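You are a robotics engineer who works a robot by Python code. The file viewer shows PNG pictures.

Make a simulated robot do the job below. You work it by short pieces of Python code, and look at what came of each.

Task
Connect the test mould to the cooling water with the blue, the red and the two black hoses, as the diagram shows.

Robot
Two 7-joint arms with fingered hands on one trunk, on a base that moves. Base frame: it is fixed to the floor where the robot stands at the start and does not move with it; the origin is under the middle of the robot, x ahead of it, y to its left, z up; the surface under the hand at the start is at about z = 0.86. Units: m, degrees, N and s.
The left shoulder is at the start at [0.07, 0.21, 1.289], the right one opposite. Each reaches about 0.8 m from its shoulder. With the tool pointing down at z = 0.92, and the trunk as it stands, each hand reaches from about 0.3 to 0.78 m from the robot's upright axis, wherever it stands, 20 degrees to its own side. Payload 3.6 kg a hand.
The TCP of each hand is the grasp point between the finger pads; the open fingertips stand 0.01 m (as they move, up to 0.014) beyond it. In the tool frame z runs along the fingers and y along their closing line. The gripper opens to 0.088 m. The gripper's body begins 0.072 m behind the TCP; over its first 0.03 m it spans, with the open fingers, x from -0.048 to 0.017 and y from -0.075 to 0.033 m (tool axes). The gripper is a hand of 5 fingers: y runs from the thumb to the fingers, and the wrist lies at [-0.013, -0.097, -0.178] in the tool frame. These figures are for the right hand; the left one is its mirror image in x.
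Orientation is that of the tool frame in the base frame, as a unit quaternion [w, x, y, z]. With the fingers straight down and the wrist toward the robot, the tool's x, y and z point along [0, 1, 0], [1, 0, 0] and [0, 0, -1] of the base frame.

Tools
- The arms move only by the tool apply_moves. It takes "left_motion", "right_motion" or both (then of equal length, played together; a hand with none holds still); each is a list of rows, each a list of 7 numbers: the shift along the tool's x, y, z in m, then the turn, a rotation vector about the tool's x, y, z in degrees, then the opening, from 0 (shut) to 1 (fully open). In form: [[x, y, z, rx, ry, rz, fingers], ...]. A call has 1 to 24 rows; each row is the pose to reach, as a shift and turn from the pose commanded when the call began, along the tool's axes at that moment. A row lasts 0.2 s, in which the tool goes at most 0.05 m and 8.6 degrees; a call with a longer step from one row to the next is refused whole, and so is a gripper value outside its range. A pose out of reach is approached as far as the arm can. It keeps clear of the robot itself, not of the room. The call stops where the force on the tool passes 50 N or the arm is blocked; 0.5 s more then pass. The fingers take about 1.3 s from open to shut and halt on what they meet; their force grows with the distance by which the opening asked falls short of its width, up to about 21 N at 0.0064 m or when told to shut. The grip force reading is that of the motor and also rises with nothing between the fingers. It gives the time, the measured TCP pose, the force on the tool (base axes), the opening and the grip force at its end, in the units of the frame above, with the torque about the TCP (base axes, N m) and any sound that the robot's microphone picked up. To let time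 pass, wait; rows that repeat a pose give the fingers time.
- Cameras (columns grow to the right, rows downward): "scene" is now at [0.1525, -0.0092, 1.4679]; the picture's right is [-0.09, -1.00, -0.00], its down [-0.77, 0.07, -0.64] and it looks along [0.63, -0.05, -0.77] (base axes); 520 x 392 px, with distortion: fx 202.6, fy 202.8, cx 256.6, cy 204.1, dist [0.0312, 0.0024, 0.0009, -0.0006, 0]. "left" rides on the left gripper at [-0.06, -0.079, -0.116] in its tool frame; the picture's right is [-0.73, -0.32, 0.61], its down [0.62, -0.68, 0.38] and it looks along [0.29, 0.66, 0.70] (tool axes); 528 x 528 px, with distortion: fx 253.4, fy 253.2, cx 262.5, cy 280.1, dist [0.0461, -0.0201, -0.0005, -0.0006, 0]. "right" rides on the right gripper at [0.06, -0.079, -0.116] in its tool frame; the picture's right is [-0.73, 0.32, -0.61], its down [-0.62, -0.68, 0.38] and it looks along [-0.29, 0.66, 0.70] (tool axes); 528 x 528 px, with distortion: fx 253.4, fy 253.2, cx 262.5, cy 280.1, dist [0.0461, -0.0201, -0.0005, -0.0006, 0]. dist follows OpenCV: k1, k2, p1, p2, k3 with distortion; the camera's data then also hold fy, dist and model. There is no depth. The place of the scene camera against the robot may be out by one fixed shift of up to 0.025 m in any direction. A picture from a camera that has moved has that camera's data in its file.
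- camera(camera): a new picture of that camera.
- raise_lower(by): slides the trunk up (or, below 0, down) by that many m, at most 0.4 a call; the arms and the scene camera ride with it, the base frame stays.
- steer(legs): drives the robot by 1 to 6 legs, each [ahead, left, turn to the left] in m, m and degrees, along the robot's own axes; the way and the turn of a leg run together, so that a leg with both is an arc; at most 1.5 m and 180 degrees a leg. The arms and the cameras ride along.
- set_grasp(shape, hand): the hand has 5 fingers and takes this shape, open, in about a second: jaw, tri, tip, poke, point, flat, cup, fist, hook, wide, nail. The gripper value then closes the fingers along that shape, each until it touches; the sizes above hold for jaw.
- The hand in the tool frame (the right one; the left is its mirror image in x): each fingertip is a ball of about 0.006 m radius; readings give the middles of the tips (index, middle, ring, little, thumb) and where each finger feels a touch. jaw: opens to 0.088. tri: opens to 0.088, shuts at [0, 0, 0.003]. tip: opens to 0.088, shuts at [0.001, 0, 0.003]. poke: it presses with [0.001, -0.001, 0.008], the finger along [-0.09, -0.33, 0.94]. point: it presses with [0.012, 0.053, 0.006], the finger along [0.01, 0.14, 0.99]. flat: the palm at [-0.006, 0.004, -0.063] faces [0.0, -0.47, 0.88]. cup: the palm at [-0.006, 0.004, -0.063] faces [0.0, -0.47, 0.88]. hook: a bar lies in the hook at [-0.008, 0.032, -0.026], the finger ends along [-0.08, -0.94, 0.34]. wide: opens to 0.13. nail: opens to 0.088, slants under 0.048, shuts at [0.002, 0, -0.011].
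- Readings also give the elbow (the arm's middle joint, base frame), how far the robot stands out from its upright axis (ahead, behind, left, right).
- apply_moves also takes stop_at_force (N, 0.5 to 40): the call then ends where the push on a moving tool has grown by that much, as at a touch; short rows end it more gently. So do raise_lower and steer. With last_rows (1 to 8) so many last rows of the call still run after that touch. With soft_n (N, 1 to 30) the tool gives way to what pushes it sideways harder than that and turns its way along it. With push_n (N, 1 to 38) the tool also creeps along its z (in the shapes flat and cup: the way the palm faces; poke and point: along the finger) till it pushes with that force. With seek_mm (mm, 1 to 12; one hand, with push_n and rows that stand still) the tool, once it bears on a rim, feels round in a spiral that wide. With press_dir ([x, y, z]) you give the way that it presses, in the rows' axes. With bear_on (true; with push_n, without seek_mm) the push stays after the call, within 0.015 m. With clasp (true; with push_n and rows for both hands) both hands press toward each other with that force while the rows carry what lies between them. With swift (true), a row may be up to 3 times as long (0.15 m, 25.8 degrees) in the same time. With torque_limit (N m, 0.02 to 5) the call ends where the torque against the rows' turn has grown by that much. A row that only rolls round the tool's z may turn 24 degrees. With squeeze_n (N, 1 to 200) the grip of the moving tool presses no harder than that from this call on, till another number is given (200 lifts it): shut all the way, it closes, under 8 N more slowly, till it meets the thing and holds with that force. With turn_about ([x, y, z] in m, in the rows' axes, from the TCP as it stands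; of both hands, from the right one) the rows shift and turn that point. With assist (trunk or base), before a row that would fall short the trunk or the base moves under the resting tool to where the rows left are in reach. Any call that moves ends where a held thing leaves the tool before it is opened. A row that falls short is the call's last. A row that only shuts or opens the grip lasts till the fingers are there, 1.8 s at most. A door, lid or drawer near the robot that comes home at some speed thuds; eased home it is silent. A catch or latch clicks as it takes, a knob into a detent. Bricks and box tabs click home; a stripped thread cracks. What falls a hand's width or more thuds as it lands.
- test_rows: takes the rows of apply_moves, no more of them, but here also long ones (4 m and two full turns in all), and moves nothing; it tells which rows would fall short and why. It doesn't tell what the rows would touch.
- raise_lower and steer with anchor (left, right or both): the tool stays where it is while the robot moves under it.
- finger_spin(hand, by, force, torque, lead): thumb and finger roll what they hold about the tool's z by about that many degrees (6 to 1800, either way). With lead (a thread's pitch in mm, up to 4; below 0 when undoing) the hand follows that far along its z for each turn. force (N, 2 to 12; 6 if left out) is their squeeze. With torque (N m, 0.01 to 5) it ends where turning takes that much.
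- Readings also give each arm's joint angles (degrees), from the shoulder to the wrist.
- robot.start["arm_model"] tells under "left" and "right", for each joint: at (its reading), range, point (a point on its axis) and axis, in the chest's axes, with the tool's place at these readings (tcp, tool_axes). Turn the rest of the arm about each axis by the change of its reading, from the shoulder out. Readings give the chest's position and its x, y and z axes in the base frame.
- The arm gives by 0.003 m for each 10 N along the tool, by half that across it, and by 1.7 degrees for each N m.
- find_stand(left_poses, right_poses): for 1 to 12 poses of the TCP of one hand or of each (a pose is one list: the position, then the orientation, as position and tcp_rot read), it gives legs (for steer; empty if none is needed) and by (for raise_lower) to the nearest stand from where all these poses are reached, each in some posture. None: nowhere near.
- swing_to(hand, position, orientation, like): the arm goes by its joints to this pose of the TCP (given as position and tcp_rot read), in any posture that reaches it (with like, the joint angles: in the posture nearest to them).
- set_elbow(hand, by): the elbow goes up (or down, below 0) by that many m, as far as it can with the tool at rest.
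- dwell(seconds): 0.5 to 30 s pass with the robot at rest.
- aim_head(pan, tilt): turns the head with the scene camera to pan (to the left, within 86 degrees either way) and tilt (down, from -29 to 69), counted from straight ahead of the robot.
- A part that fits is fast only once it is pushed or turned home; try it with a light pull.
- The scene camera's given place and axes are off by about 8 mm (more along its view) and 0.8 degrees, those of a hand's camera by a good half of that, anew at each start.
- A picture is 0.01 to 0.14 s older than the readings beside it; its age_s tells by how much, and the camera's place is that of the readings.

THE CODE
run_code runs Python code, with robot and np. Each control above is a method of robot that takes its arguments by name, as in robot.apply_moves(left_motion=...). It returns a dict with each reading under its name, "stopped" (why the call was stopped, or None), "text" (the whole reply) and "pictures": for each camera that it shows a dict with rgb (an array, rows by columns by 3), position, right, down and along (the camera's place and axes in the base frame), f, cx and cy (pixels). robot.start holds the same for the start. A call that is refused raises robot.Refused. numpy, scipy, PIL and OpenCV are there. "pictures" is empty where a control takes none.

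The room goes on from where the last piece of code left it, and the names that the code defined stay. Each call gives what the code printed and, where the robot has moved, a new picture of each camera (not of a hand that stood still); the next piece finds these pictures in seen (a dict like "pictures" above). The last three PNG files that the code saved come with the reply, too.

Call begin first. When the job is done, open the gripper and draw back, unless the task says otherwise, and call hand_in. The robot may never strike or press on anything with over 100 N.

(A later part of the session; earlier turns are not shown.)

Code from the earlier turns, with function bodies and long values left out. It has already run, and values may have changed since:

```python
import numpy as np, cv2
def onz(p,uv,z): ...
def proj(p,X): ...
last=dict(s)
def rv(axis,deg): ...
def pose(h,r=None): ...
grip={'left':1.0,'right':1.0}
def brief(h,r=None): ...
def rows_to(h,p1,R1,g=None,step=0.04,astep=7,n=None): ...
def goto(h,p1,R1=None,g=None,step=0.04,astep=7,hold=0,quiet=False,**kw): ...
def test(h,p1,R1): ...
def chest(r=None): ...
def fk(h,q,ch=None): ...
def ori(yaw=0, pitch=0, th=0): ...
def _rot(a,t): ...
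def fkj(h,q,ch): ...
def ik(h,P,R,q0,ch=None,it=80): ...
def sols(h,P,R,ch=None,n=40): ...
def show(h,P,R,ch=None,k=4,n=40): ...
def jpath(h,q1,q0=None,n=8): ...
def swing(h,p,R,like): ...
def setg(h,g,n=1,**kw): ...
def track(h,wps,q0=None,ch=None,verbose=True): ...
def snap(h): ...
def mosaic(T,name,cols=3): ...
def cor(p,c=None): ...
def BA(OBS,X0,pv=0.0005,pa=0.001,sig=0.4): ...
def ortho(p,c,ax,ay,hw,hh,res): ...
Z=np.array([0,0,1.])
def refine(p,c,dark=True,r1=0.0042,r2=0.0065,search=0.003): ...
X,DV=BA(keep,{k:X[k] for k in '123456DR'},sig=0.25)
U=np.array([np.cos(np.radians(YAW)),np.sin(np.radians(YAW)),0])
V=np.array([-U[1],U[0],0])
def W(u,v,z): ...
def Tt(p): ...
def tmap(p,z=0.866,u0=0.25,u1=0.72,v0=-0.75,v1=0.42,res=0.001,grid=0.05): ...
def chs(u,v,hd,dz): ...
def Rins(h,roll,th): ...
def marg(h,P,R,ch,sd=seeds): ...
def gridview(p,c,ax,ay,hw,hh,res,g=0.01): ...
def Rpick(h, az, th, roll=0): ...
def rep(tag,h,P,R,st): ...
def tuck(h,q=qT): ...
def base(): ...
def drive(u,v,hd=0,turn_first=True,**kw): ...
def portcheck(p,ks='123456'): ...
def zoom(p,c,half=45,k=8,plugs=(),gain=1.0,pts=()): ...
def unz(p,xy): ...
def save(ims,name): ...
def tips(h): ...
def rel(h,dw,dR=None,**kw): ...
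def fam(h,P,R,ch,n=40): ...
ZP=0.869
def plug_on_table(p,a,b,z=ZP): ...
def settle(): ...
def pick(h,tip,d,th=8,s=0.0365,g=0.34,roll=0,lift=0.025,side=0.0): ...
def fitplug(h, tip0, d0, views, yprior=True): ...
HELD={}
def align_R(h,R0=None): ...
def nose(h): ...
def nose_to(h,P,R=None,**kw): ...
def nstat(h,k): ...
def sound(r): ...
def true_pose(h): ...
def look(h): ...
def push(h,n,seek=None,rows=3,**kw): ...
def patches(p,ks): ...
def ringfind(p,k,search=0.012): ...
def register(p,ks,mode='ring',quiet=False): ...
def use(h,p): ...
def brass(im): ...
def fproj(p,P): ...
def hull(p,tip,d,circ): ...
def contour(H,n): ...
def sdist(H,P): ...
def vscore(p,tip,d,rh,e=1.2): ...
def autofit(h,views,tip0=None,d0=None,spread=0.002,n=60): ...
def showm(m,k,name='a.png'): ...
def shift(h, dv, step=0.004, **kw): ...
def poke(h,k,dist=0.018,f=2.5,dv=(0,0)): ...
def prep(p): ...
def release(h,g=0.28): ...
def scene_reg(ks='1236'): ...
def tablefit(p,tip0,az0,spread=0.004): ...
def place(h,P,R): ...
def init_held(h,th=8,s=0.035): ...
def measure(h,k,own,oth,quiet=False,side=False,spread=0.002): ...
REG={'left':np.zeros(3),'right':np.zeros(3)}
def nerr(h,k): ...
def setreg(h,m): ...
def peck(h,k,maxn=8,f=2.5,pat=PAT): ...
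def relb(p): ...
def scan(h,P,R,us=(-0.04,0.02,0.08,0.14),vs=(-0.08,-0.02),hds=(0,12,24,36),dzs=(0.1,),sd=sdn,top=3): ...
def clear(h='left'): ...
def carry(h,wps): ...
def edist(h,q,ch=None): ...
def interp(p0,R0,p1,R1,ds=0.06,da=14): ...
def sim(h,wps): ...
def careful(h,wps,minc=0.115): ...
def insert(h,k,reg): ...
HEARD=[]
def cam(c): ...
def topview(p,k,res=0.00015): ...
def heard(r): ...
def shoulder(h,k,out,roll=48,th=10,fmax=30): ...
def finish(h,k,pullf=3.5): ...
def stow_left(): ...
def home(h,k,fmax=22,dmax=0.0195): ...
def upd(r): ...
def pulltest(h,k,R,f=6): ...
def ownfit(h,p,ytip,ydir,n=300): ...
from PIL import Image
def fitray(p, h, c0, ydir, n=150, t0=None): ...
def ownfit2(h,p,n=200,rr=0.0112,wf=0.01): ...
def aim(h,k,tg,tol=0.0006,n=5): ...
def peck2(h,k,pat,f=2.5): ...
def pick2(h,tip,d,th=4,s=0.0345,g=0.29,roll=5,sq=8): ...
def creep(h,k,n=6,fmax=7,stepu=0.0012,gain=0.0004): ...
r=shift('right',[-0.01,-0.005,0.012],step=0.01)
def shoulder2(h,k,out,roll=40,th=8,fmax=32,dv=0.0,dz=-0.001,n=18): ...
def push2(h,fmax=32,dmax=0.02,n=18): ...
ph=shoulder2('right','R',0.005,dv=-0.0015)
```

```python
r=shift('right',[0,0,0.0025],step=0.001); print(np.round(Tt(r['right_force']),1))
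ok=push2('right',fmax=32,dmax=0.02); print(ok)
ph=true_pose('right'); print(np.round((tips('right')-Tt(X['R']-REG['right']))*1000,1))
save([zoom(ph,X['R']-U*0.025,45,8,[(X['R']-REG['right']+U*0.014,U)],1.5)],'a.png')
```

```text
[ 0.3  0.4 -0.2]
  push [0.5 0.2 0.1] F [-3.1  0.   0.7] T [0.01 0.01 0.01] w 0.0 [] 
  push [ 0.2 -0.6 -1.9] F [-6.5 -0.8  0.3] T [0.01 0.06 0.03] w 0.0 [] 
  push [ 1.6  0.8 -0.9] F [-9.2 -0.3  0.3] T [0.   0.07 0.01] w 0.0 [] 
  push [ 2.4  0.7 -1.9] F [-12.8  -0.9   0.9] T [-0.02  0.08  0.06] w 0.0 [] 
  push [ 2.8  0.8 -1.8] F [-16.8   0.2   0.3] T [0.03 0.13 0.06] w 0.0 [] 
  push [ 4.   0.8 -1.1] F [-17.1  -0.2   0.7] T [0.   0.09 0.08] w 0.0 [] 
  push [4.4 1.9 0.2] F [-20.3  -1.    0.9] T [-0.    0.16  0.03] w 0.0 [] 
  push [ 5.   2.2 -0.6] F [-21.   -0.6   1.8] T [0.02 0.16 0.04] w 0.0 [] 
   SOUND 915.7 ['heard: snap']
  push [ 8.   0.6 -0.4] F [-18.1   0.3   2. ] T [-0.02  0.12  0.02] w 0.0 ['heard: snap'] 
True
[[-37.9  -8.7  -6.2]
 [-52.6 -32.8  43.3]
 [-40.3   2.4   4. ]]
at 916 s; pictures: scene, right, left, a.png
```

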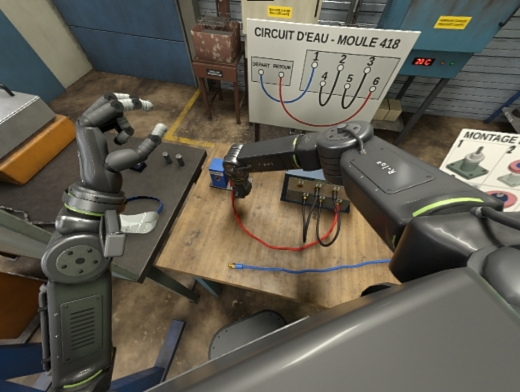

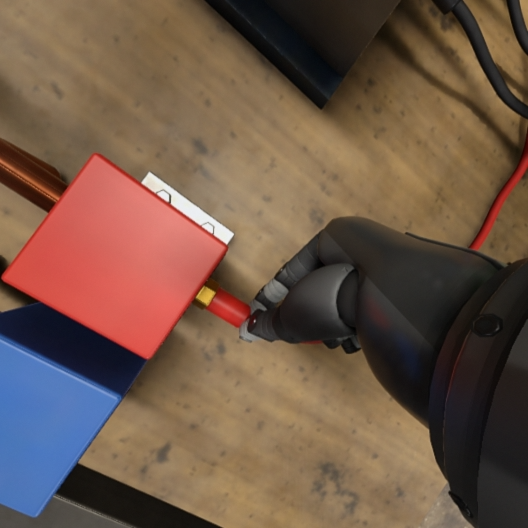

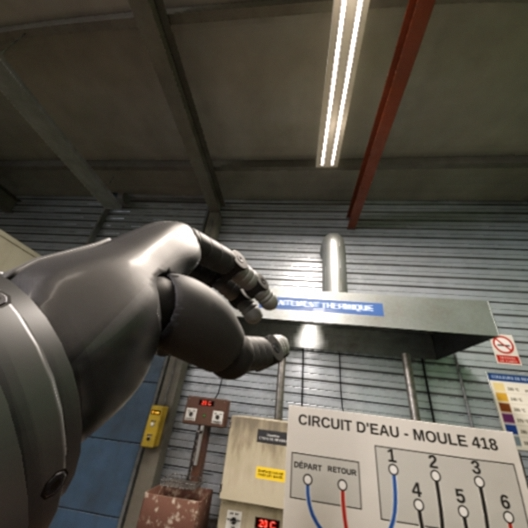

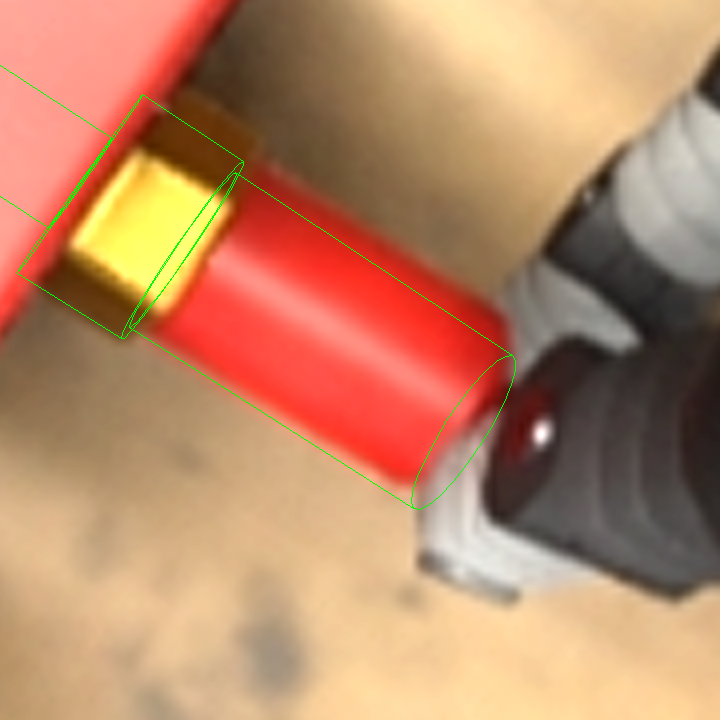

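```python
finish('right','R',pullf=4)
r=shift('right',[0,0,0.012],step=0.01)
ph=look('right')
save([zoom(ph,X['R']-U*0.015,45,8,[(X['R']-REG['right']+U*0.014,U)],1.5),topview(ph,'R')],'a.png')
```

```text
seat [-21.    0.8   2.7] []
pull [5.8 1.7 1.7] [-3.2  2.2 -0. ] []
released None []
at 928 s; pictures: scene, right, left, a.png
```

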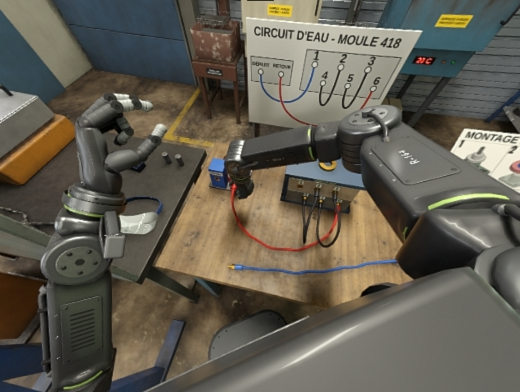

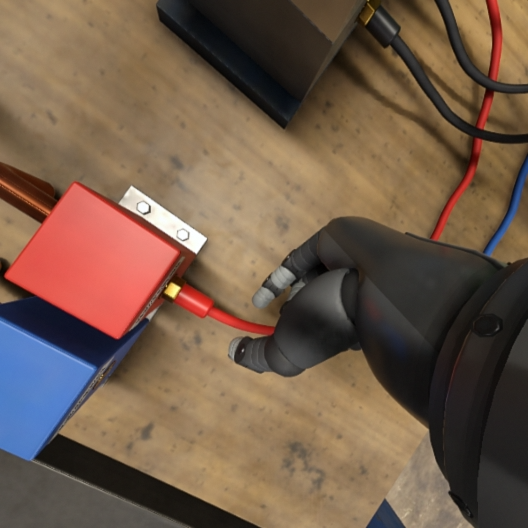

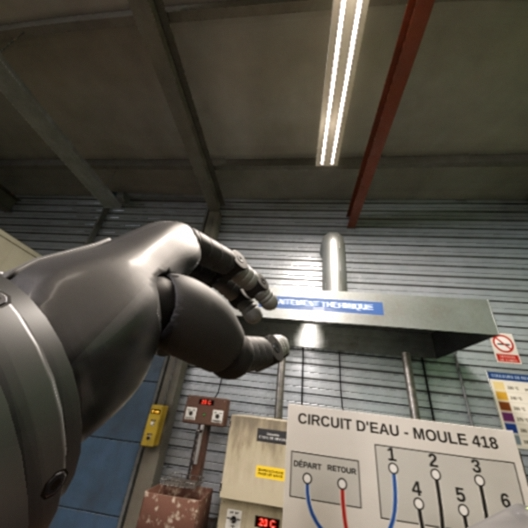

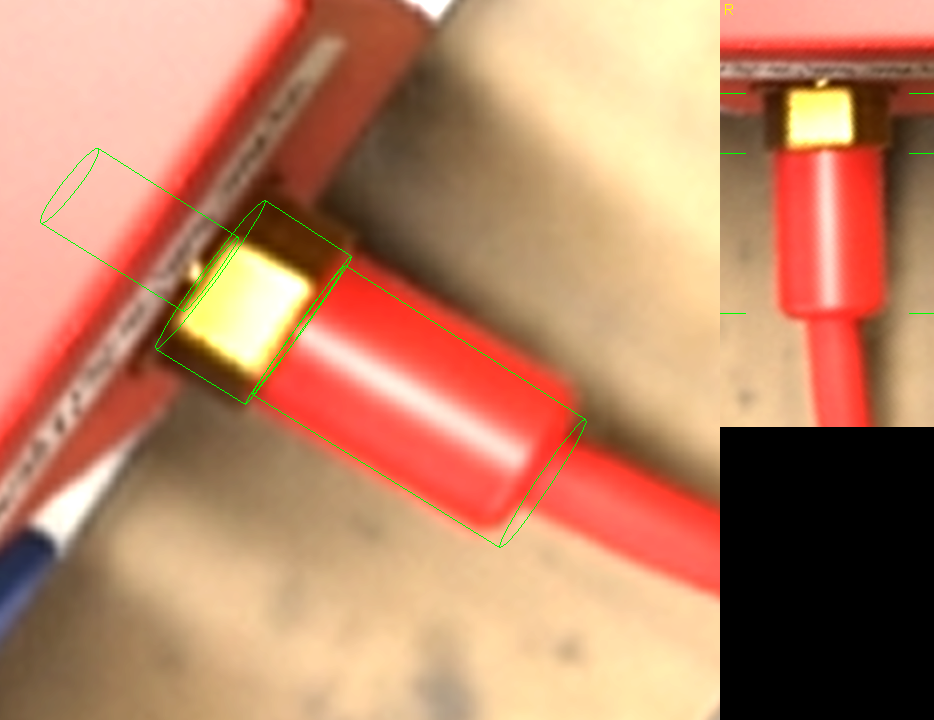

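```python
r=shift('right',[-0.04,-0.03,0.04],step=0.02)
upd(robot.set_grasp(shape='tri',hand='right')); grip['right']=1.0; setg('right',0.29,1)
Pb=W(0.36,0.11,0.872); Rb=Rpick('right',105,4,5)
for u in (0.06,0.0,-0.06,-0.12):
    for hd in (15,25,33,42):
        print(u,hd,fam('right',Pb,Rb,chs(u,-0.03,hd,0.1),25))
```

```text
0.06 15 {'neg': (11, [-2, 3, -54, 95, -25, -70, 60], [0.18, -0.21, 1.08]), 'pos': (0, [-23, -23, -24, 95, 141, 51, -154], [0.06, -0.11, 1.12])}
0.06 25 {'neg': (10, [-8, 6, -46, 100, -27, -71, 62], [0.2, -0.21, 1.08]), 'pos': (0, [8, 17, -66, 100, 164, 78, -99], [0.29, -0.23, 1.09])}
0.06 33 {'neg': (17, [-20, -2, -29, 105, -33, -64, 53], [0.15, -0.19, 1.09]), 'pos': (0, [7, 23, -65, 105, 164, 81, -92], [0.32, -0.22, 1.1])}
0.06 42 {'neg': (3, [-30, -20, -9, 109, -37, -52, 36], [0.09, -0.14, 1.13]), 'pos': (0, [71, 10, -147, 109, -156, 77, -14], [0.48, 0.02, 1.27])}
0.0 15 {'neg': (16, [0, -2, -42, 89, -22, -65, 48], [0.13, -0.18, 1.08]), 'pos': (0, [54, 10, -115, 89, -164, 68, -67], [0.36, -0.18, 1.2])}
0.0 25 {'neg': (14, [68, 11, -133, 96, 22, -67, 137], [0.41, -0.11, 1.26]), 'pos': (0, [77, 0, -147, 96, -152, 61, -29], [0.41, -0.05, 1.29])}
0.0 33 {'neg': (16, [-12, 1, -25, 101, -25, -65, 49], [0.14, -0.18, 1.08]), 'pos': (3, [74, 11, -144, 101, -156, 66, -27], [0.43, -0.05, 1.29])}
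0.0 42 {'pos': (9, [-18, 1, -17, 107, 155, 64, -130], [0.14, -0.18, 1.09]), 'neg': (6, [-4, 26, -43, 107, -15, -75, 80], [0.27, -0.22, 1.1])}
-0.06 15 {'neg': (17, [45, 14, -95, 81, 12, -64, 92], [0.28, -0.2, 1.17]), 'pos': (0, [50, 13, -102, 81, -164, 62, -82], [0.29, -0.2, 1.19])}
-0.06 25 {'neg': (15, [49, 24, -101, 90, 13, -66, 105], [0.33, -0.19, 1.19]), 'pos': (0, [-6, -23, -3, 90, 152, 54, -164], [0.04, -0.08, 1.11])}
-0.06 33 {'neg': (16, [58, 30, -115, 96, 16, -65, 121], [0.37, -0.15, 1.23]), 'pos': (1, [78, 14, -146, 96, -155, 56, -32], [0.39, -0.06, 1.3])}
-0.06 42 {'neg': (16, [-10, 8, -16, 102, -16, -65, 50], [0.14, -0.18, 1.08]), 'pos': (0, [77, 24, -147, 102, -159, 60, -26], [0.41, -0.04, 1.3])}
-0.12 15 {'neg': (25, [46, 12, -89, 70, 17, -56, 83], [0.22, -0.19, 1.18]), 'pos': (0, [9, -23, -6, 70, 154, 51, -164], [0.04, -0.08, 1.12])}
-0.12 25 {'neg': (25, [57, 23, -107, 81, 22, -56, 104], [0.29, -0.18, 1.22]), 'pos': (11, [68, 18, -126, 81, -153, 51, -62], [0.31, -0.14, 1.26])}
-0.12 33 {'neg': (18, [30, 32, -69, 88, 9, -63, 85], [0.25, -0.21, 1.16]), 'pos': (7, [68, 28, -126, 88, -157, 53, -56], [0.33, -0.13, 1.27])}
-0.12 42 {'neg': (20, [47, 45, -97, 95, 14, -61, 111], [0.33, -0.17, 1.22])}
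at 932 s; pictures: scene, right
```

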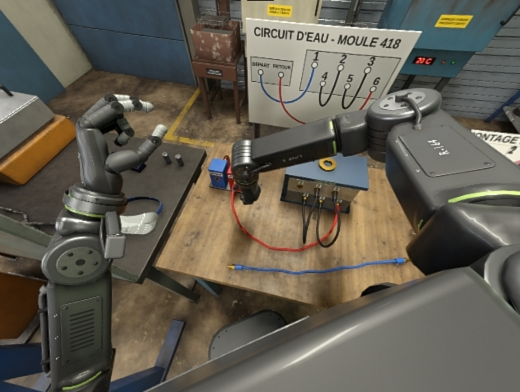

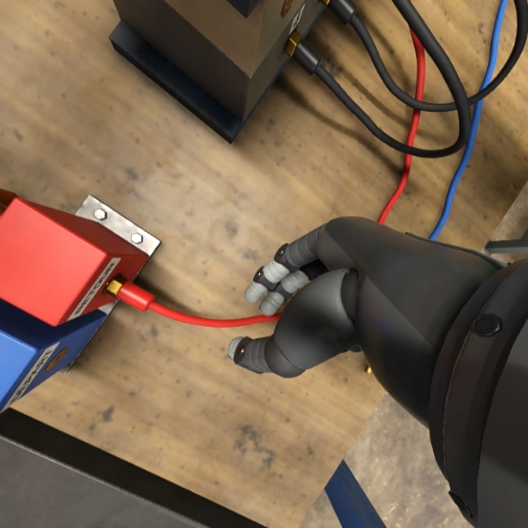

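```python
r=shift('right',[0,0,0.02],step=0.02)
drive(-0.11,-0.03,25)
clear('left')
Rb=Rpick('right',100,4,8); Ph=W(0.36,0.10,0.925)
track('right',interp(*pose('right'),Ph,Rb))
```

```text
base [-0.1183 -0.0283 25.13  ] None elbows [-0.1245  0.2549  1.0906] [ 0.3376 -0.2285  1.3384]
axis to partition 0.242 elbow [-0.127   0.2524  1.0905]
   [  80.   35. -109.   99. -114.   67.    9.] m14 elb [ 0.37 -0.16  1.34] wr [0.34 0.1  1.21]
   [  80.   33. -112.   99. -117.   67.   -0.] m14 elb [ 0.37 -0.15  1.33] wr [0.33 0.11 1.2 ]
   [  80.   31. -115.   98. -120.   66.   -9.] m15 elb [ 0.37 -0.14  1.33] wr [0.32 0.11 1.19]
   [  81.   29. -118.   97. -124.   64.  -17.] m17 elb [ 0.37 -0.13  1.33] wr [0.31 0.11 1.18]
   [  81.   27. -121.   96. -127.   62.  -25.] m19 elb [ 0.36 -0.12  1.33] wr [0.31 0.11 1.16]
   [  81.   25. -125.   96. -131.   60.  -32.] m21 elb [ 0.36 -0.11  1.33] wr [0.3  0.11 1.15]
   [  81.   22. -128.   95. -135.   58.  -40.] m19 elb [ 0.36 -0.1   1.33] wr [0.29 0.11 1.14]
   [  81.   20. -131.   94. -138.   55.  -47.] m16 elb [ 0.35 -0.09  1.33] wr [0.29 0.11 1.13]
   [  81.   18. -134.   92. -142.   52.  -53.] m13 elb [ 0.35 -0.08  1.33] wr [0.28 0.11 1.11]
at 935 s; pictures: scene, right, left
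```

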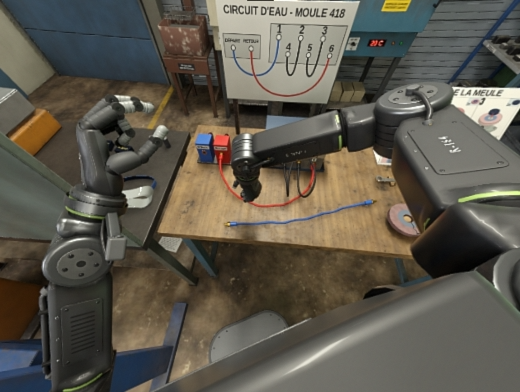

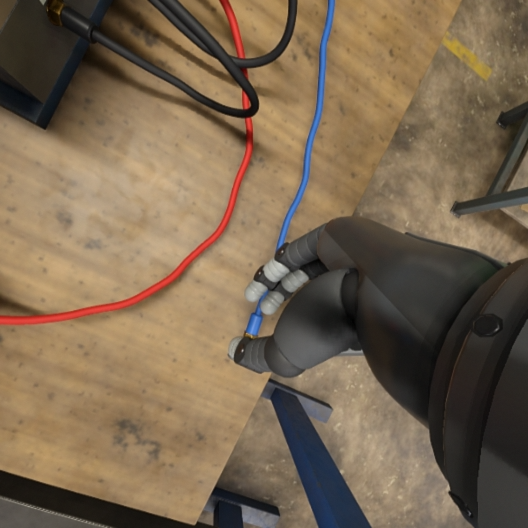

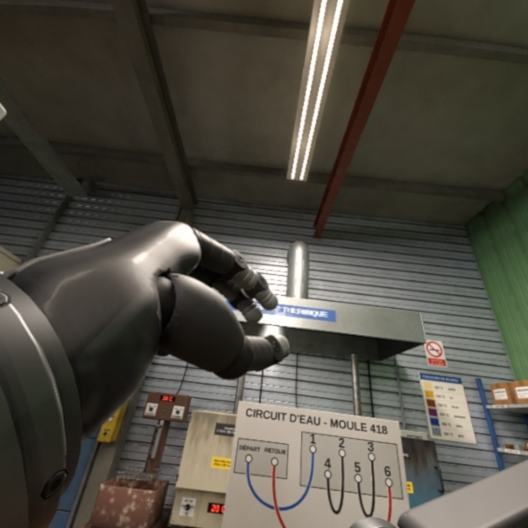

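```python
r=goto('right',W(0.36,0.095,0.92),Rb,step=0.025,astep=7)
ph=look('right'); c=W(0.36,0.11,ZP); print(proj(ph,c))
save([zoom(ph,c,70,6,[],1.2)],'a.png')
```

```text
right p [0.3398 0.1513 0.9193] F [-0.2, -0.2, 0.4] T [0.0, -0.01, 0.03] w 0.0257 gf 0.0 q [76.8, 21.6, -128.5, 93.0, -145.8, 55.5, -57.4] stop None
[208.3286 320.0147]
at 939 s; pictures: scene, right, a.png
```

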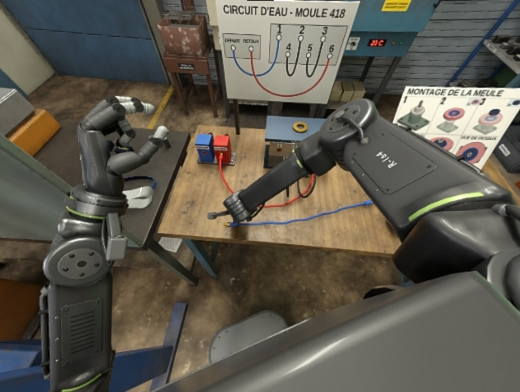

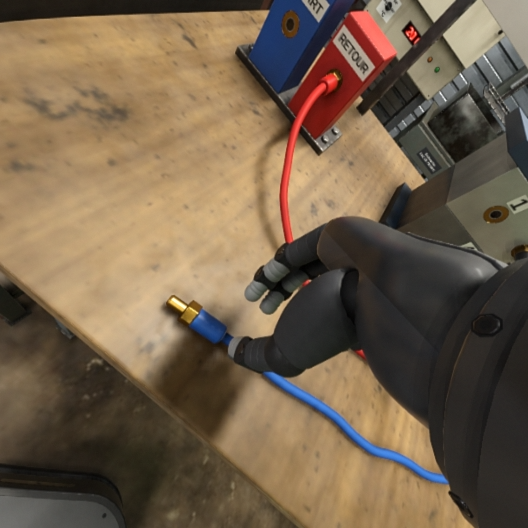

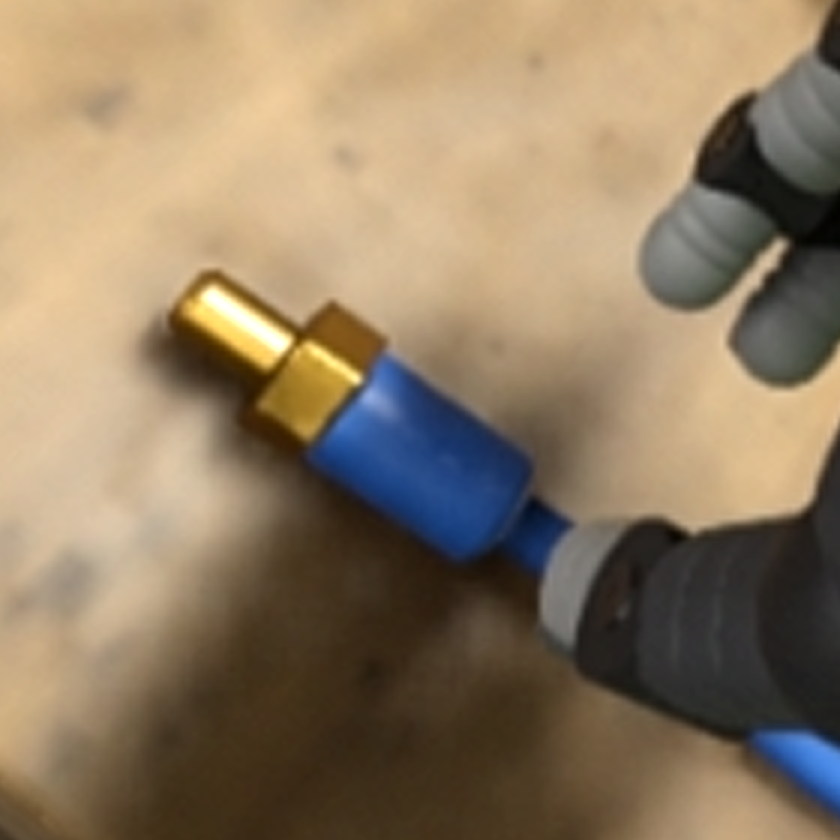

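```python
a=onz(ph,[169,298.5],ZP); b=onz(ph,[222,336],ZP); az=np.degrees(np.arctan2((a-b)@V,(a-b)@U)); print(Tt(a),az)
tipT,dT=tablefit(ph,a,az,0.0015)
ph0=ph
ph=pick2('right',tipT,dT)
if ph: 
    tp,tR=pose('right'); print('plug in tool (if unmoved)',tR.T@(tipT-tp),tR.T@dT,last['right_joint angles'])
    save([zoom(ph0,tipT-dT*0.02,40,8,[(tipT,dT)],1.3),zoom(ph,tipT-dT*0.02,45,8,[(tipT,dT)],1.3)],'a.png')
```

```text
[0.3514 0.1415 0.869 ] 98.23437926235756
table plug [0.3515 0.1421 0.869 ] az 98.0 score 0.36
off [ 1.3  1.8 -0.2] None
[[0.3736 0.1168 0.8672]
 [0.3752 0.1041 0.8673]
 [0.3379 0.1043 0.8708]] [None, [-0.0112, 0.0174, 0.0091], None, None, None]
w 0.0109 [-0.   0.5  1.3]
[[0.365  0.1172 0.8673]
 [0.3683 0.1011 0.866 ]
 [0.343  0.1058 0.8707]]
[[  7.8  10.3   3.6]
 [ -8.6  11.4   3.7]
 [ -0.3 -13.3   1.7]] [[0.008, 0.0066, 0.0033], [-0.0089, 0.0064, 0.0029], None, None, [-0.0003, -0.0093, 0.0034]]
plug in tool (if unmoved) [0.0344 0.0003 0.0045] [0.9979 0.0013 0.0645] [68.8, 15.8, -128.4, 82.4, -151.5, 55.9, -52.7]
at 947 s; pictures: scene, right, a.png
```

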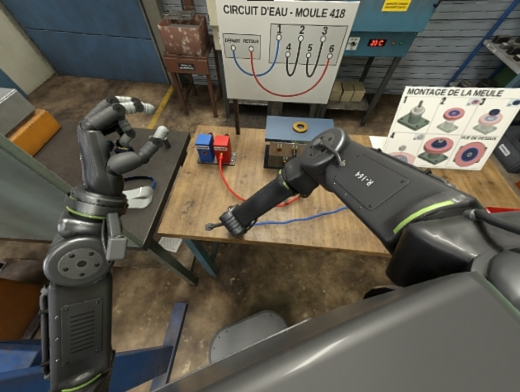

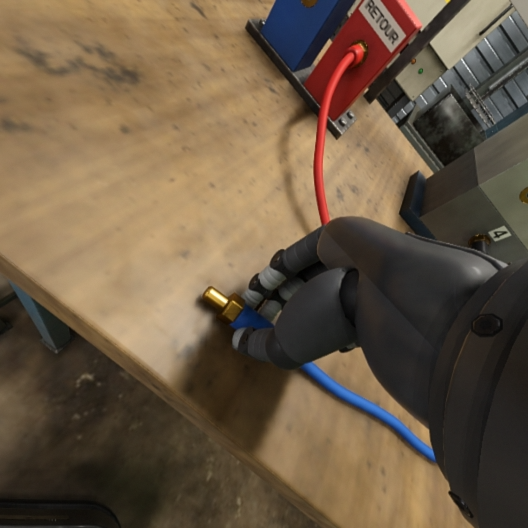

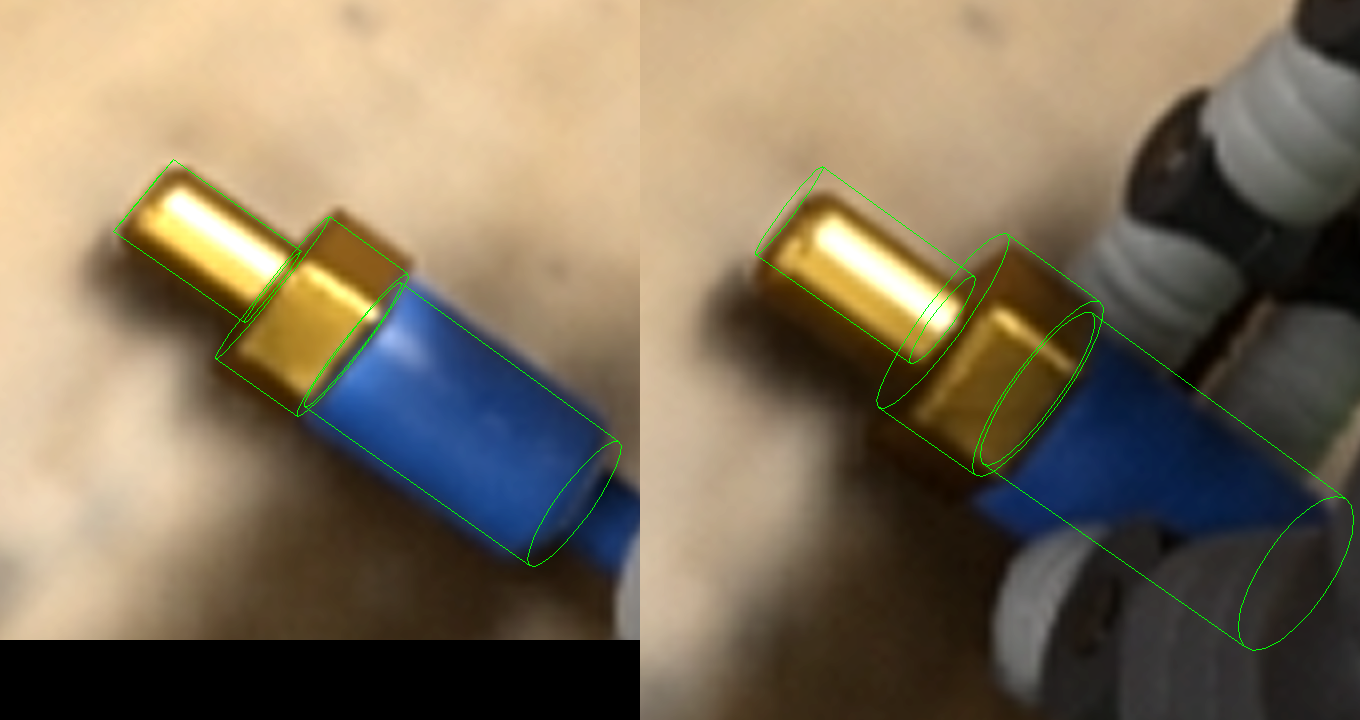

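```python
HELD['right']=(np.array([0.0337,-0.001,0.0046]),np.array([0.9979,0.0013,0.0645]))
r=shift('right',[0,0,0.03],step=0.008); r=setg('right',0,1,squeeze_n=10)
ok=carry('right',[(W(0.375,0.185,0.93),Rpick('right',70,4,8))])
if ok:
    drive(0.09,-0.02,33); clear('left'); brief('right'); print(Tt(pose('right')[0]),last.get('right_touch'))
```

```text
right p [0.3392 0.2443 0.9303] F [-0.1, -1.4, 0.1] T [-0.01, 0.02, 0.05] w 0.0112 gf 10.2 q [70.2, 3.4, -115.5, 66.8, -128.7, 71.5, -49.9] stop None
[[0.0068, 0.0069, 0.0033], [-0.0079, 0.0078, 0.0037], None, None, [0.0005, -0.009, 0.0021]]
base [ 0.0928 -0.0224 32.93  ] None elbows [0.0388 0.2596 1.0934] [ 0.5038 -0.0002  1.2746]
axis to partition 0.154 elbow [0.0406 0.2595 1.0917]
right p [0.4979 0.3457 0.931 ] F [0.8, 1.1, -0.2] T [-0.01, 0.0, -0.03] w 0.0111 gf 10.2 q [70.2, 3.6, -115.6, 67.1, -129.1, 71.2, -49.5] stop None
[0.5475 0.26   0.931 ] [[0.0069, 0.007, 0.0024], [-0.007, 0.0072, 0.0024], None, None, [-0.0001, -0.0089, 0.0028]]
at 954 s; pictures: scene, right, left
```

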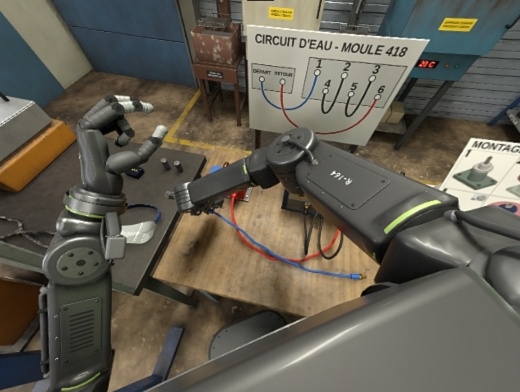

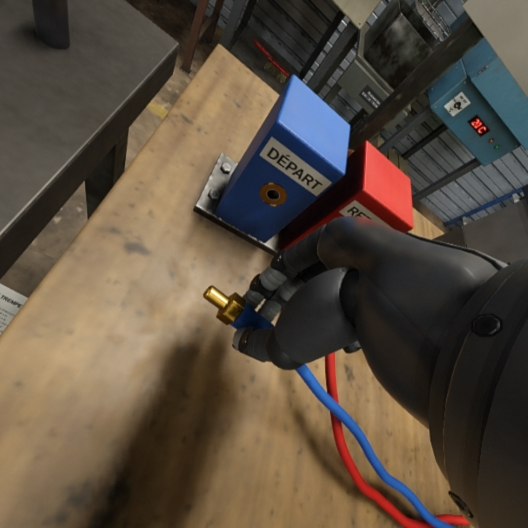

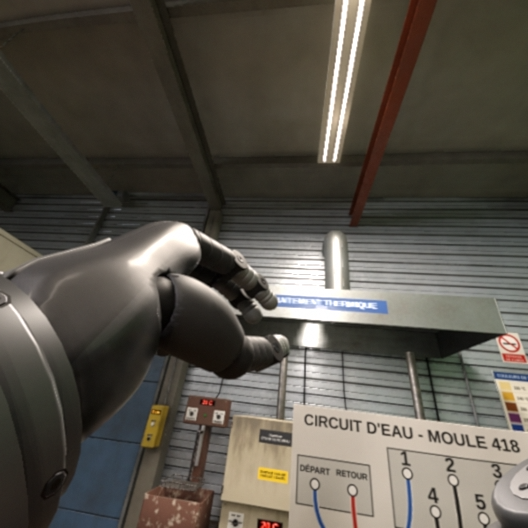

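```python
ph=look('right'); p2=register(ph,'D'); g1=p2['position']-ph['position']
ps=cam('scene'); print('right end',Tt(onz(ps,[358,277],ZP)))
Ra=align_R('right',Rins('right',40,4)); Pn=X['D']-U*0.016
track('right',interp(*pose('right'),Pn-Ra@HELD['right'][0],Ra))
Rm=Rpick('right',30,4,25)
r=goto('right',W(0.575,0.262,0.932),Rm,step=0.015,astep=6,stop_at_force=None) if False else goto('right',W(0.575,0.262,0.932),Rm,step=0.015,astep=6)
ph=look('right'); p2=register(ph,'D'); g2=p2['position']-ph['position']
t,d=ownfit2('right',ph,rr=0.0114,wf=0.002)
save([zoom(p2,X['D'],25,8,pts=[X['D']]),zoom(ph,t-d*0.01,40,8,[(t,d)],1.3)],'a.png')
```

```text
reg right [ 0.3 -0.4  0.4] res px [ 0. -0.]
right end [ 0.4463 -0.2585  0.869 ]
   [  68.    4. -111.   63. -126.   71.  -44.] m10 elb [0.5  0.08 1.27] wr [0.44 0.33 1.12]
   [  67.    5. -107.   60. -123.   71.  -37.] m10 elb [0.5  0.08 1.26] wr [0.46 0.33 1.13]
   [  66.    6. -103.   58. -120.   70.  -30.] m11 elb [0.5  0.07 1.26] wr [0.48 0.33 1.13]
   [  64.    7.  -99.   56. -117.   69.  -22.] m12 elb [0.5  0.06 1.25] wr [0.5  0.33 1.13]
   [  63.    9.  -95.   54. -115.   67.  -15.] m14 elb [0.5  0.06 1.25] wr [0.52 0.33 1.13]
   [  61.   10.  -91.   53. -113.   65.   -6.] m16 elb [0.5  0.05 1.25] wr [0.53 0.32 1.13]
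right p [0.5253 0.353  0.9345] F [0.6, -1.2, -0.5] T [-0.04, 0.02, 0.0] w 0.0107 gf 10.2 q [66.8, 3.7, -103.4, 51.6, -110.4, 72.7, -28.2] stop None
reg right [ 0.6 -0.   0.2] res px [-0. -0.]
own2 0.51 [33.3 -1.4  7. ] [0.99  0.014 0.14 ] tipdist [11.6 11.4 11.4] tips x [ 6.8 -7.2 -0.3]
at 957 s; pictures: scene, right, a.png
```

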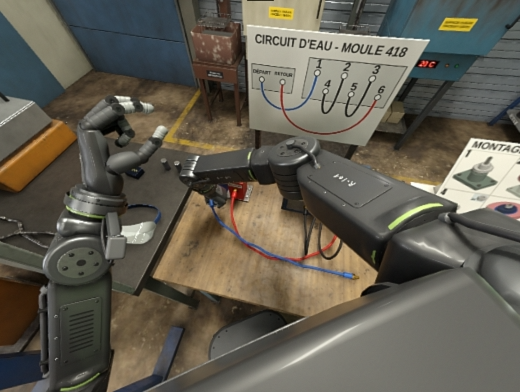

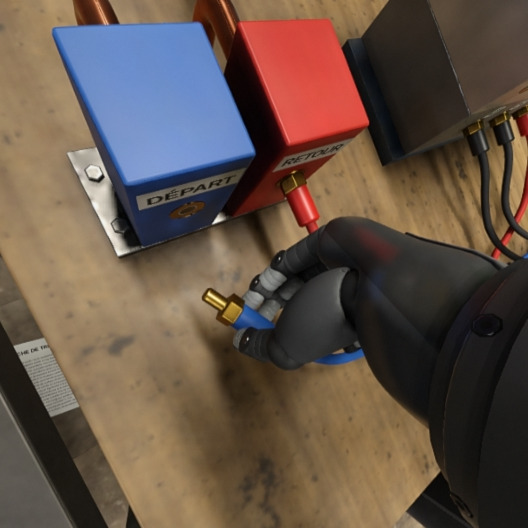

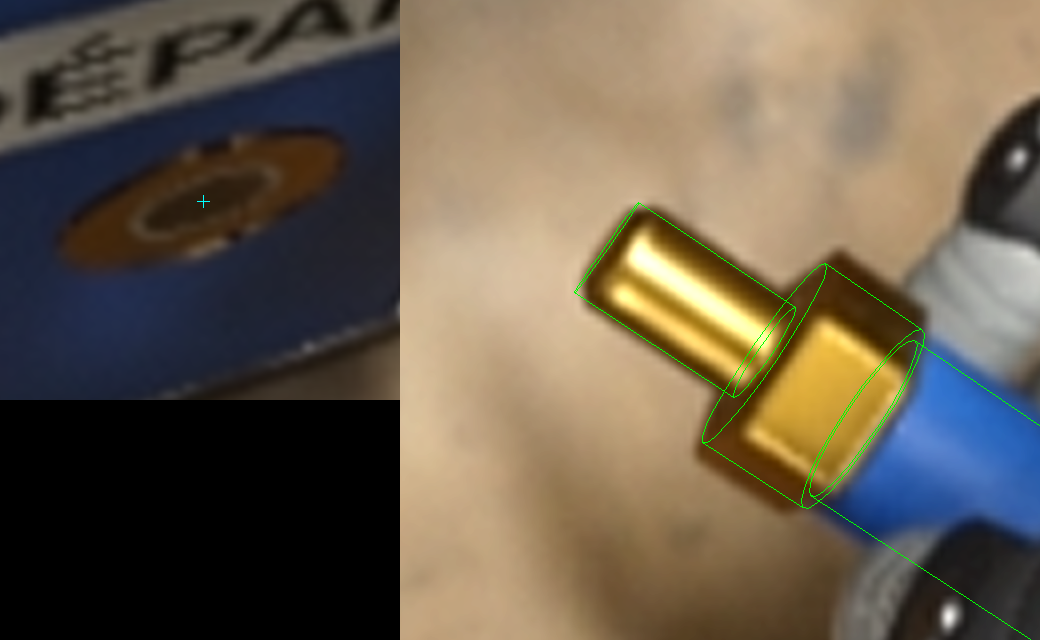

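```python
REG['right']=(g1+2*g2)/3
d_=np.array([0.993,0.0,0.115]); HELD['right']=(np.array([0.0334,-0.0018,0.0062]),d_/np.linalg.norm(d_))
r=setg('right',0,1,squeeze_n=12)
Ra=align_R('right',Rins('right',34,6)); Pn=X['D']-U*0.016-REG['right']
r=nose_to('right',Pn,Ra,step=0.008,astep=5)
ph=look('right'); H0=HELD['right']; t,d=ownfit2('right',ph,rr=0.0114,wf=0.002); H1=HELD['right']; HELD['right']=H0
print(nerr('right','D')*1000,Tt(nose('right')[1]),last.get('right_touch'))
save([zoom(ph,t-d*0.01,45,8,[nose('right')],1.3,pts=[X['D']-REG['right']])],'a.png')
```

```text
right p [0.5503 0.3614 0.9291] F [-0.1, -0.8, -0.7] T [0.01, -0.03, 0.04] w 0.0103 gf 11.9 q [64.2, 5.2, -98.2, 48.6, -109.8, 68.2, -2.6] stop None
own2 0.41 [33.7 -1.6  6.6] [0.991 0.009 0.137] tipdist [11.7 11.4 11.4] tips x [ 6.8 -7.2 -0.3]
[-17.3456  -0.89    -2.5686] [ 1.      0.0029 -0.0018] [[0.0067, 0.0073, 0.0028], [-0.007, 0.0066, 0.0026], None, None, [0.0001, -0.0088, 0.0026]]
at 960 s; pictures: scene, right, a.png
```

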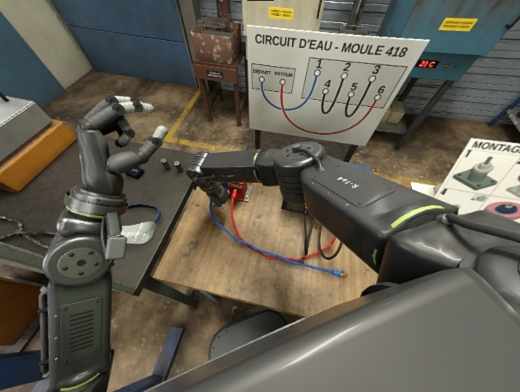

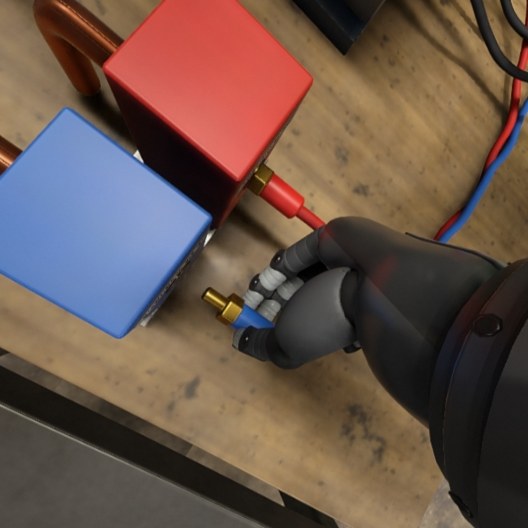

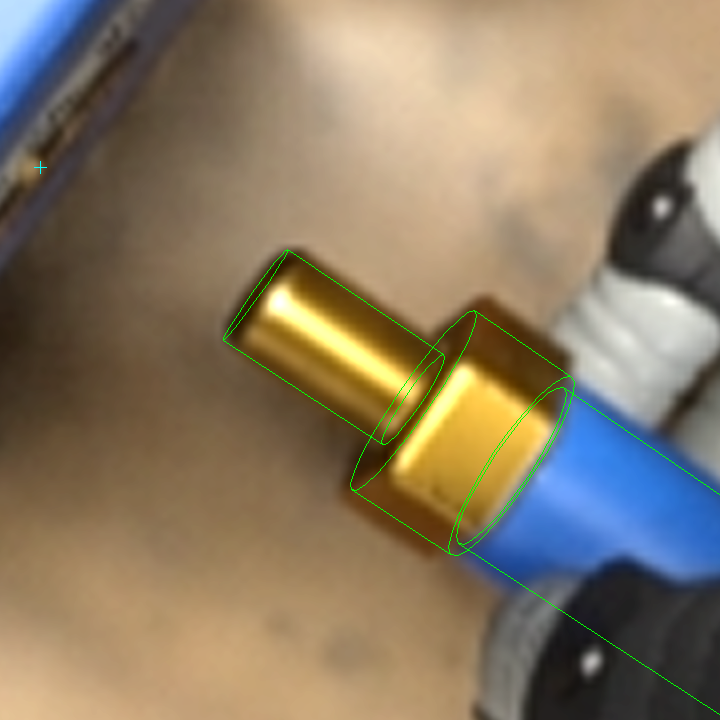

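```python
def peck3(h,k,a,b,f=2.2):
    e=nerr(h,k)
    if e[0]>-0.003: shift(h,[-0.005-e[0],0,0])
    e0=aim(h,k,[-0.004,a*0.001,b*0.001],n=4)
    r=shift(h,[0.012,0,0],step=0.001,stop_at_force=f); e=nerr(h,k)
    print('peck',(a,b),'from',np.round(e0*1000,1),'->',np.round(e*1000,1),'F',np.round(Tt(r[h+'_force']),1),bool(r['stopped']))
    return e
e=peck3('right','D',-0.3,-0.4)
if e[0]>0.0017: e,F,s_=creep('right','D',7,6.5)
ph=true_pose('right'); t,d=nose('right'); print(np.array(last['right_fingertips'])[[0,1,4]]*1000)
save([zoom(ph,t-d*0.02,45,8,[(t,d)],1.3)],'a.png')
```

```text
peck (-0.3, -0.4) from [-3.3  0.2  0.2] -> [ 0.6 -1.   0.6] F [-0.9 -0.3 -1.8] True
[[  6.9  11.2   2.2]
 [ -7.2   9.3   2.7]
 [  1.2 -11.8   1.5]]
at 967 s; pictures: scene, right, a.png
```

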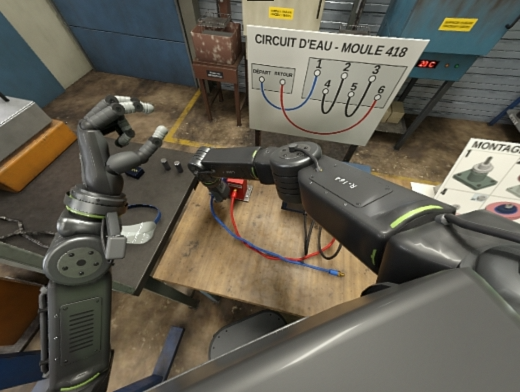

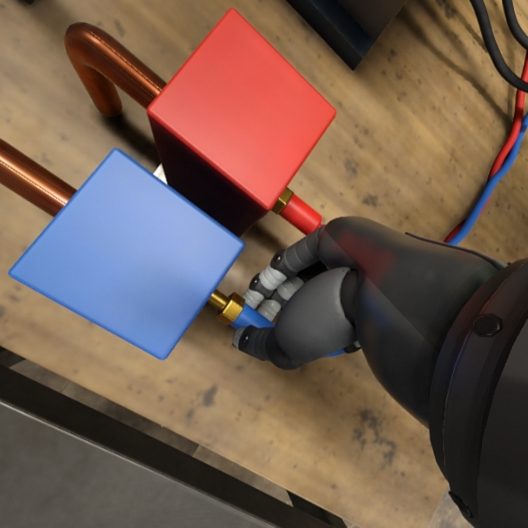

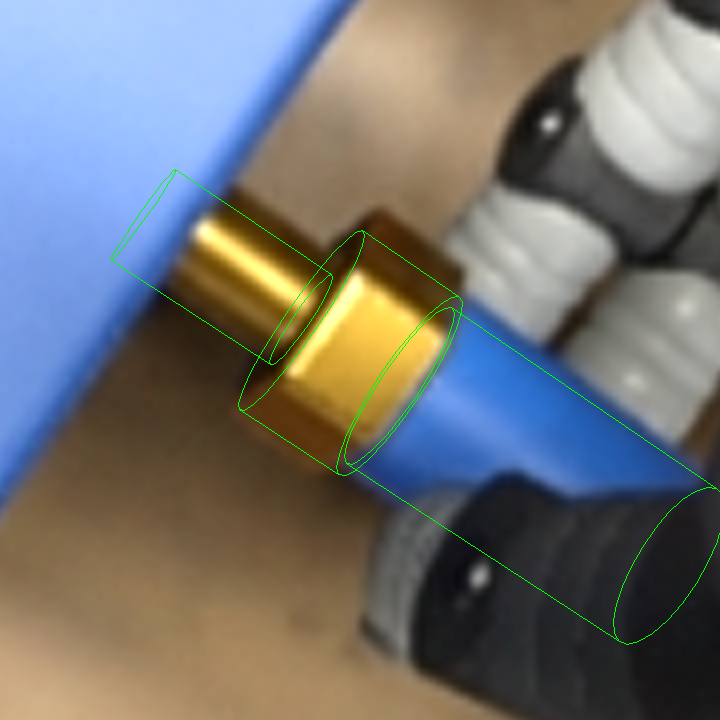

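```python
r=shift('right',[0,0,-0.0015],step=0.001); print(np.round(nerr('right','D')*1000,1),np.round(Tt(r['right_force']),1))
e,F,s_=creep('right','D',3,3.8)
if e[0]>0.002: e,F,s_=creep('right','D',7,6.5)
ph=true_pose('right'); t,d=nose('right'); print(np.array(last['right_fingertips'])[[0,1,4]]*1000)
save([zoom(ph,t-d*0.02,45,8,[(t,d)],1.3)],'a.png')
```

```text
[ 1.7 -0.   0. ] [-2.   0.1 -0.7]
  push [ 0.9  0.6 -1.4] F [-3.7 -0.4  0.4] T  w 0.0107 [] 
  push [ 1.1  0.6 -1.6] F [-4.5 -0.7 -0.1] T  w 0.0107 [] 
[[  6.9  11.2   2.2]
 [ -7.2   9.3   2.7]
 [ -0.5 -13.4   1.2]]
at 969 s; pictures: scene, a.png
```

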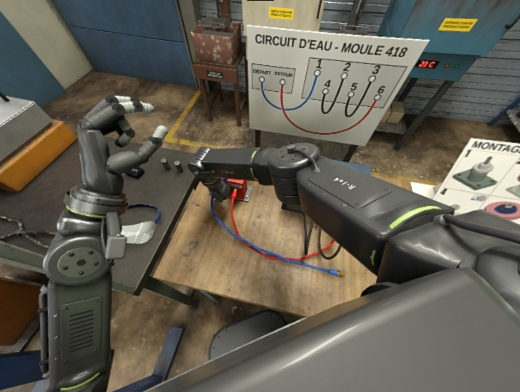

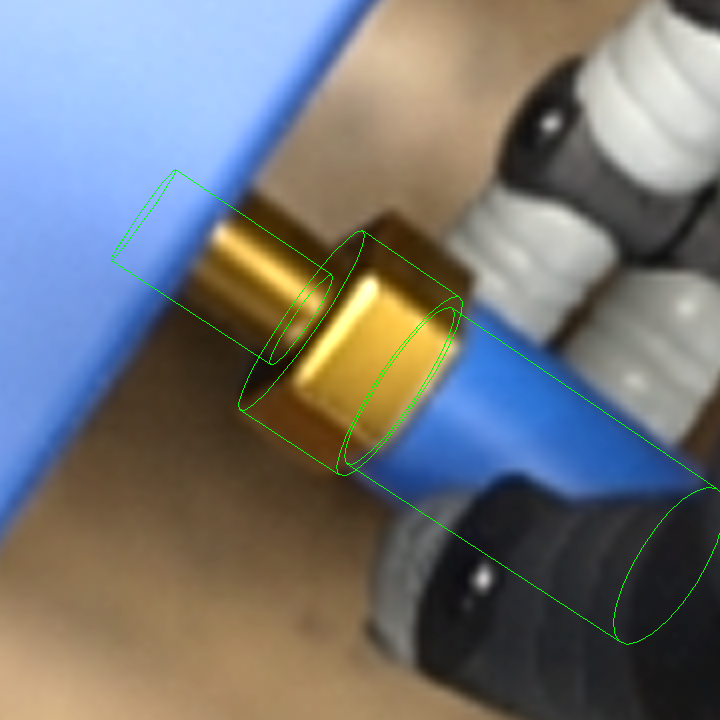

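```python
r=shift('right',[-0.016,0,0],step=0.004)
ph=look('right'); H0=HELD['right']; t,d=ownfit2('right',ph,rr=0.0114,wf=0.002); H1=HELD['right']
print(np.round(nerr('right','D')*1000,1))
save([zoom(ph,t-d*0.002,40,10,[nose('right')],1.5,pts=[X['D']-REG['right']])],'a.png')
```

```text
own2 0.4 [33.8  0.   7.1] [0.988 0.047 0.147] tipdist [12.5 11.3 11.5] tips x [ 6.9 -7.2  1.4]
[-11.6  -2.9  -2.2]
at 971 s; pictures: scene, right, a.png
```

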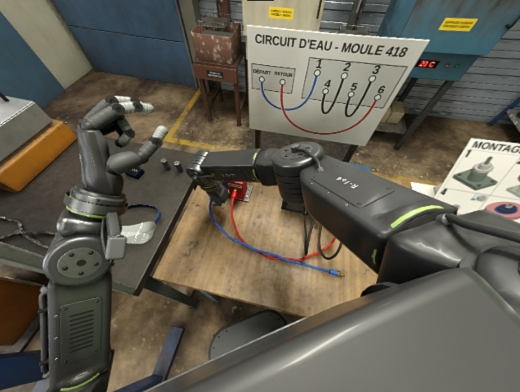

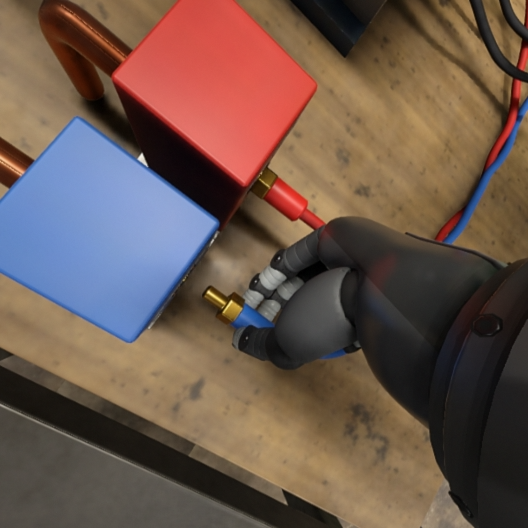

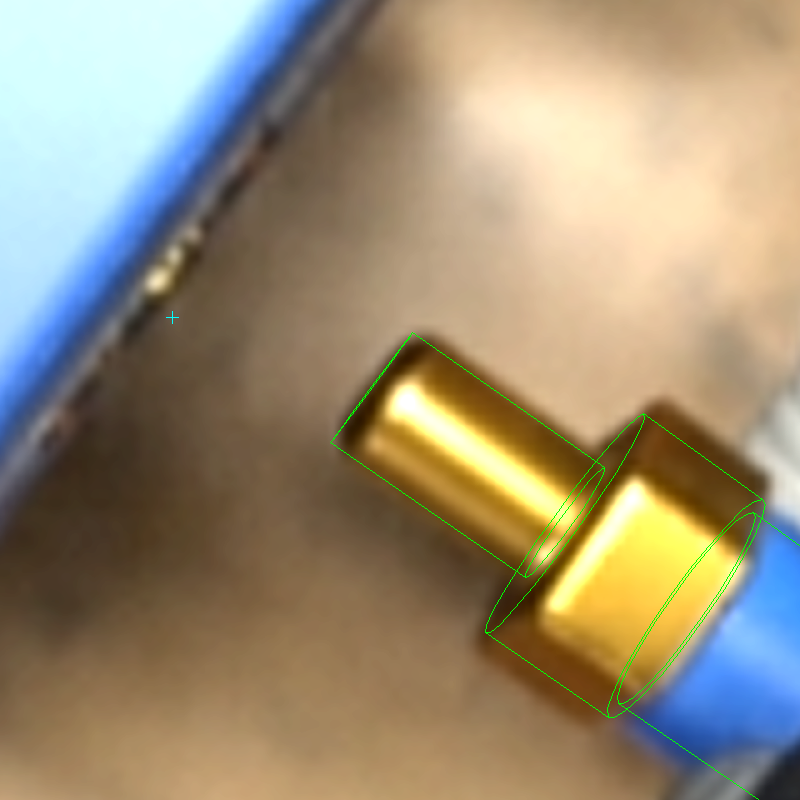

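```python
M=ph['zoomM']; uv=(np.array([160,283.])-M[:,2])/M[0,0]
Pv=onz(ph,uv,X['D'][2]); t,d=nose('right'); ev=Tt(t-Pv); print('visual',ev*1000)
r=shift('right',[0.005,-ev[1],-ev[2]-0.0012],step=0.002); settle(); print(np.round(nerr('right','D')*1000,1))
def pk(h,k,f=2.2):
    r=shift(h,[0.016,0,0],step=0.001,stop_at_force=f); e=nerr(h,k); print('->',np.round(e*1000,1),'F',np.round(Tt(r[h+'_force']),1),bool(r['stopped'])); return e
e=pk('right','D')
ph=true_pose('right'); t,d=nose('right'); print(np.array(last['right_fingertips'])[[0,1,4]]*1000)
save([zoom(ph,t-d*0.02,45,8,[(t,d)],1.3)],'a.png')
```

```text
visual [-13.2126  -1.6204  -2.4223]
[-6.9 -0.6 -2.3]
-> [ 3.  -0.3 -2.6] F [-1.5 -0.4 -1. ] True
[[  6.9  11.2   2.2]
 [ -6.6  11.4   3.1]
 [  0.1 -13.2   2.8]]
at 975 s; pictures: scene, right, a.png
```

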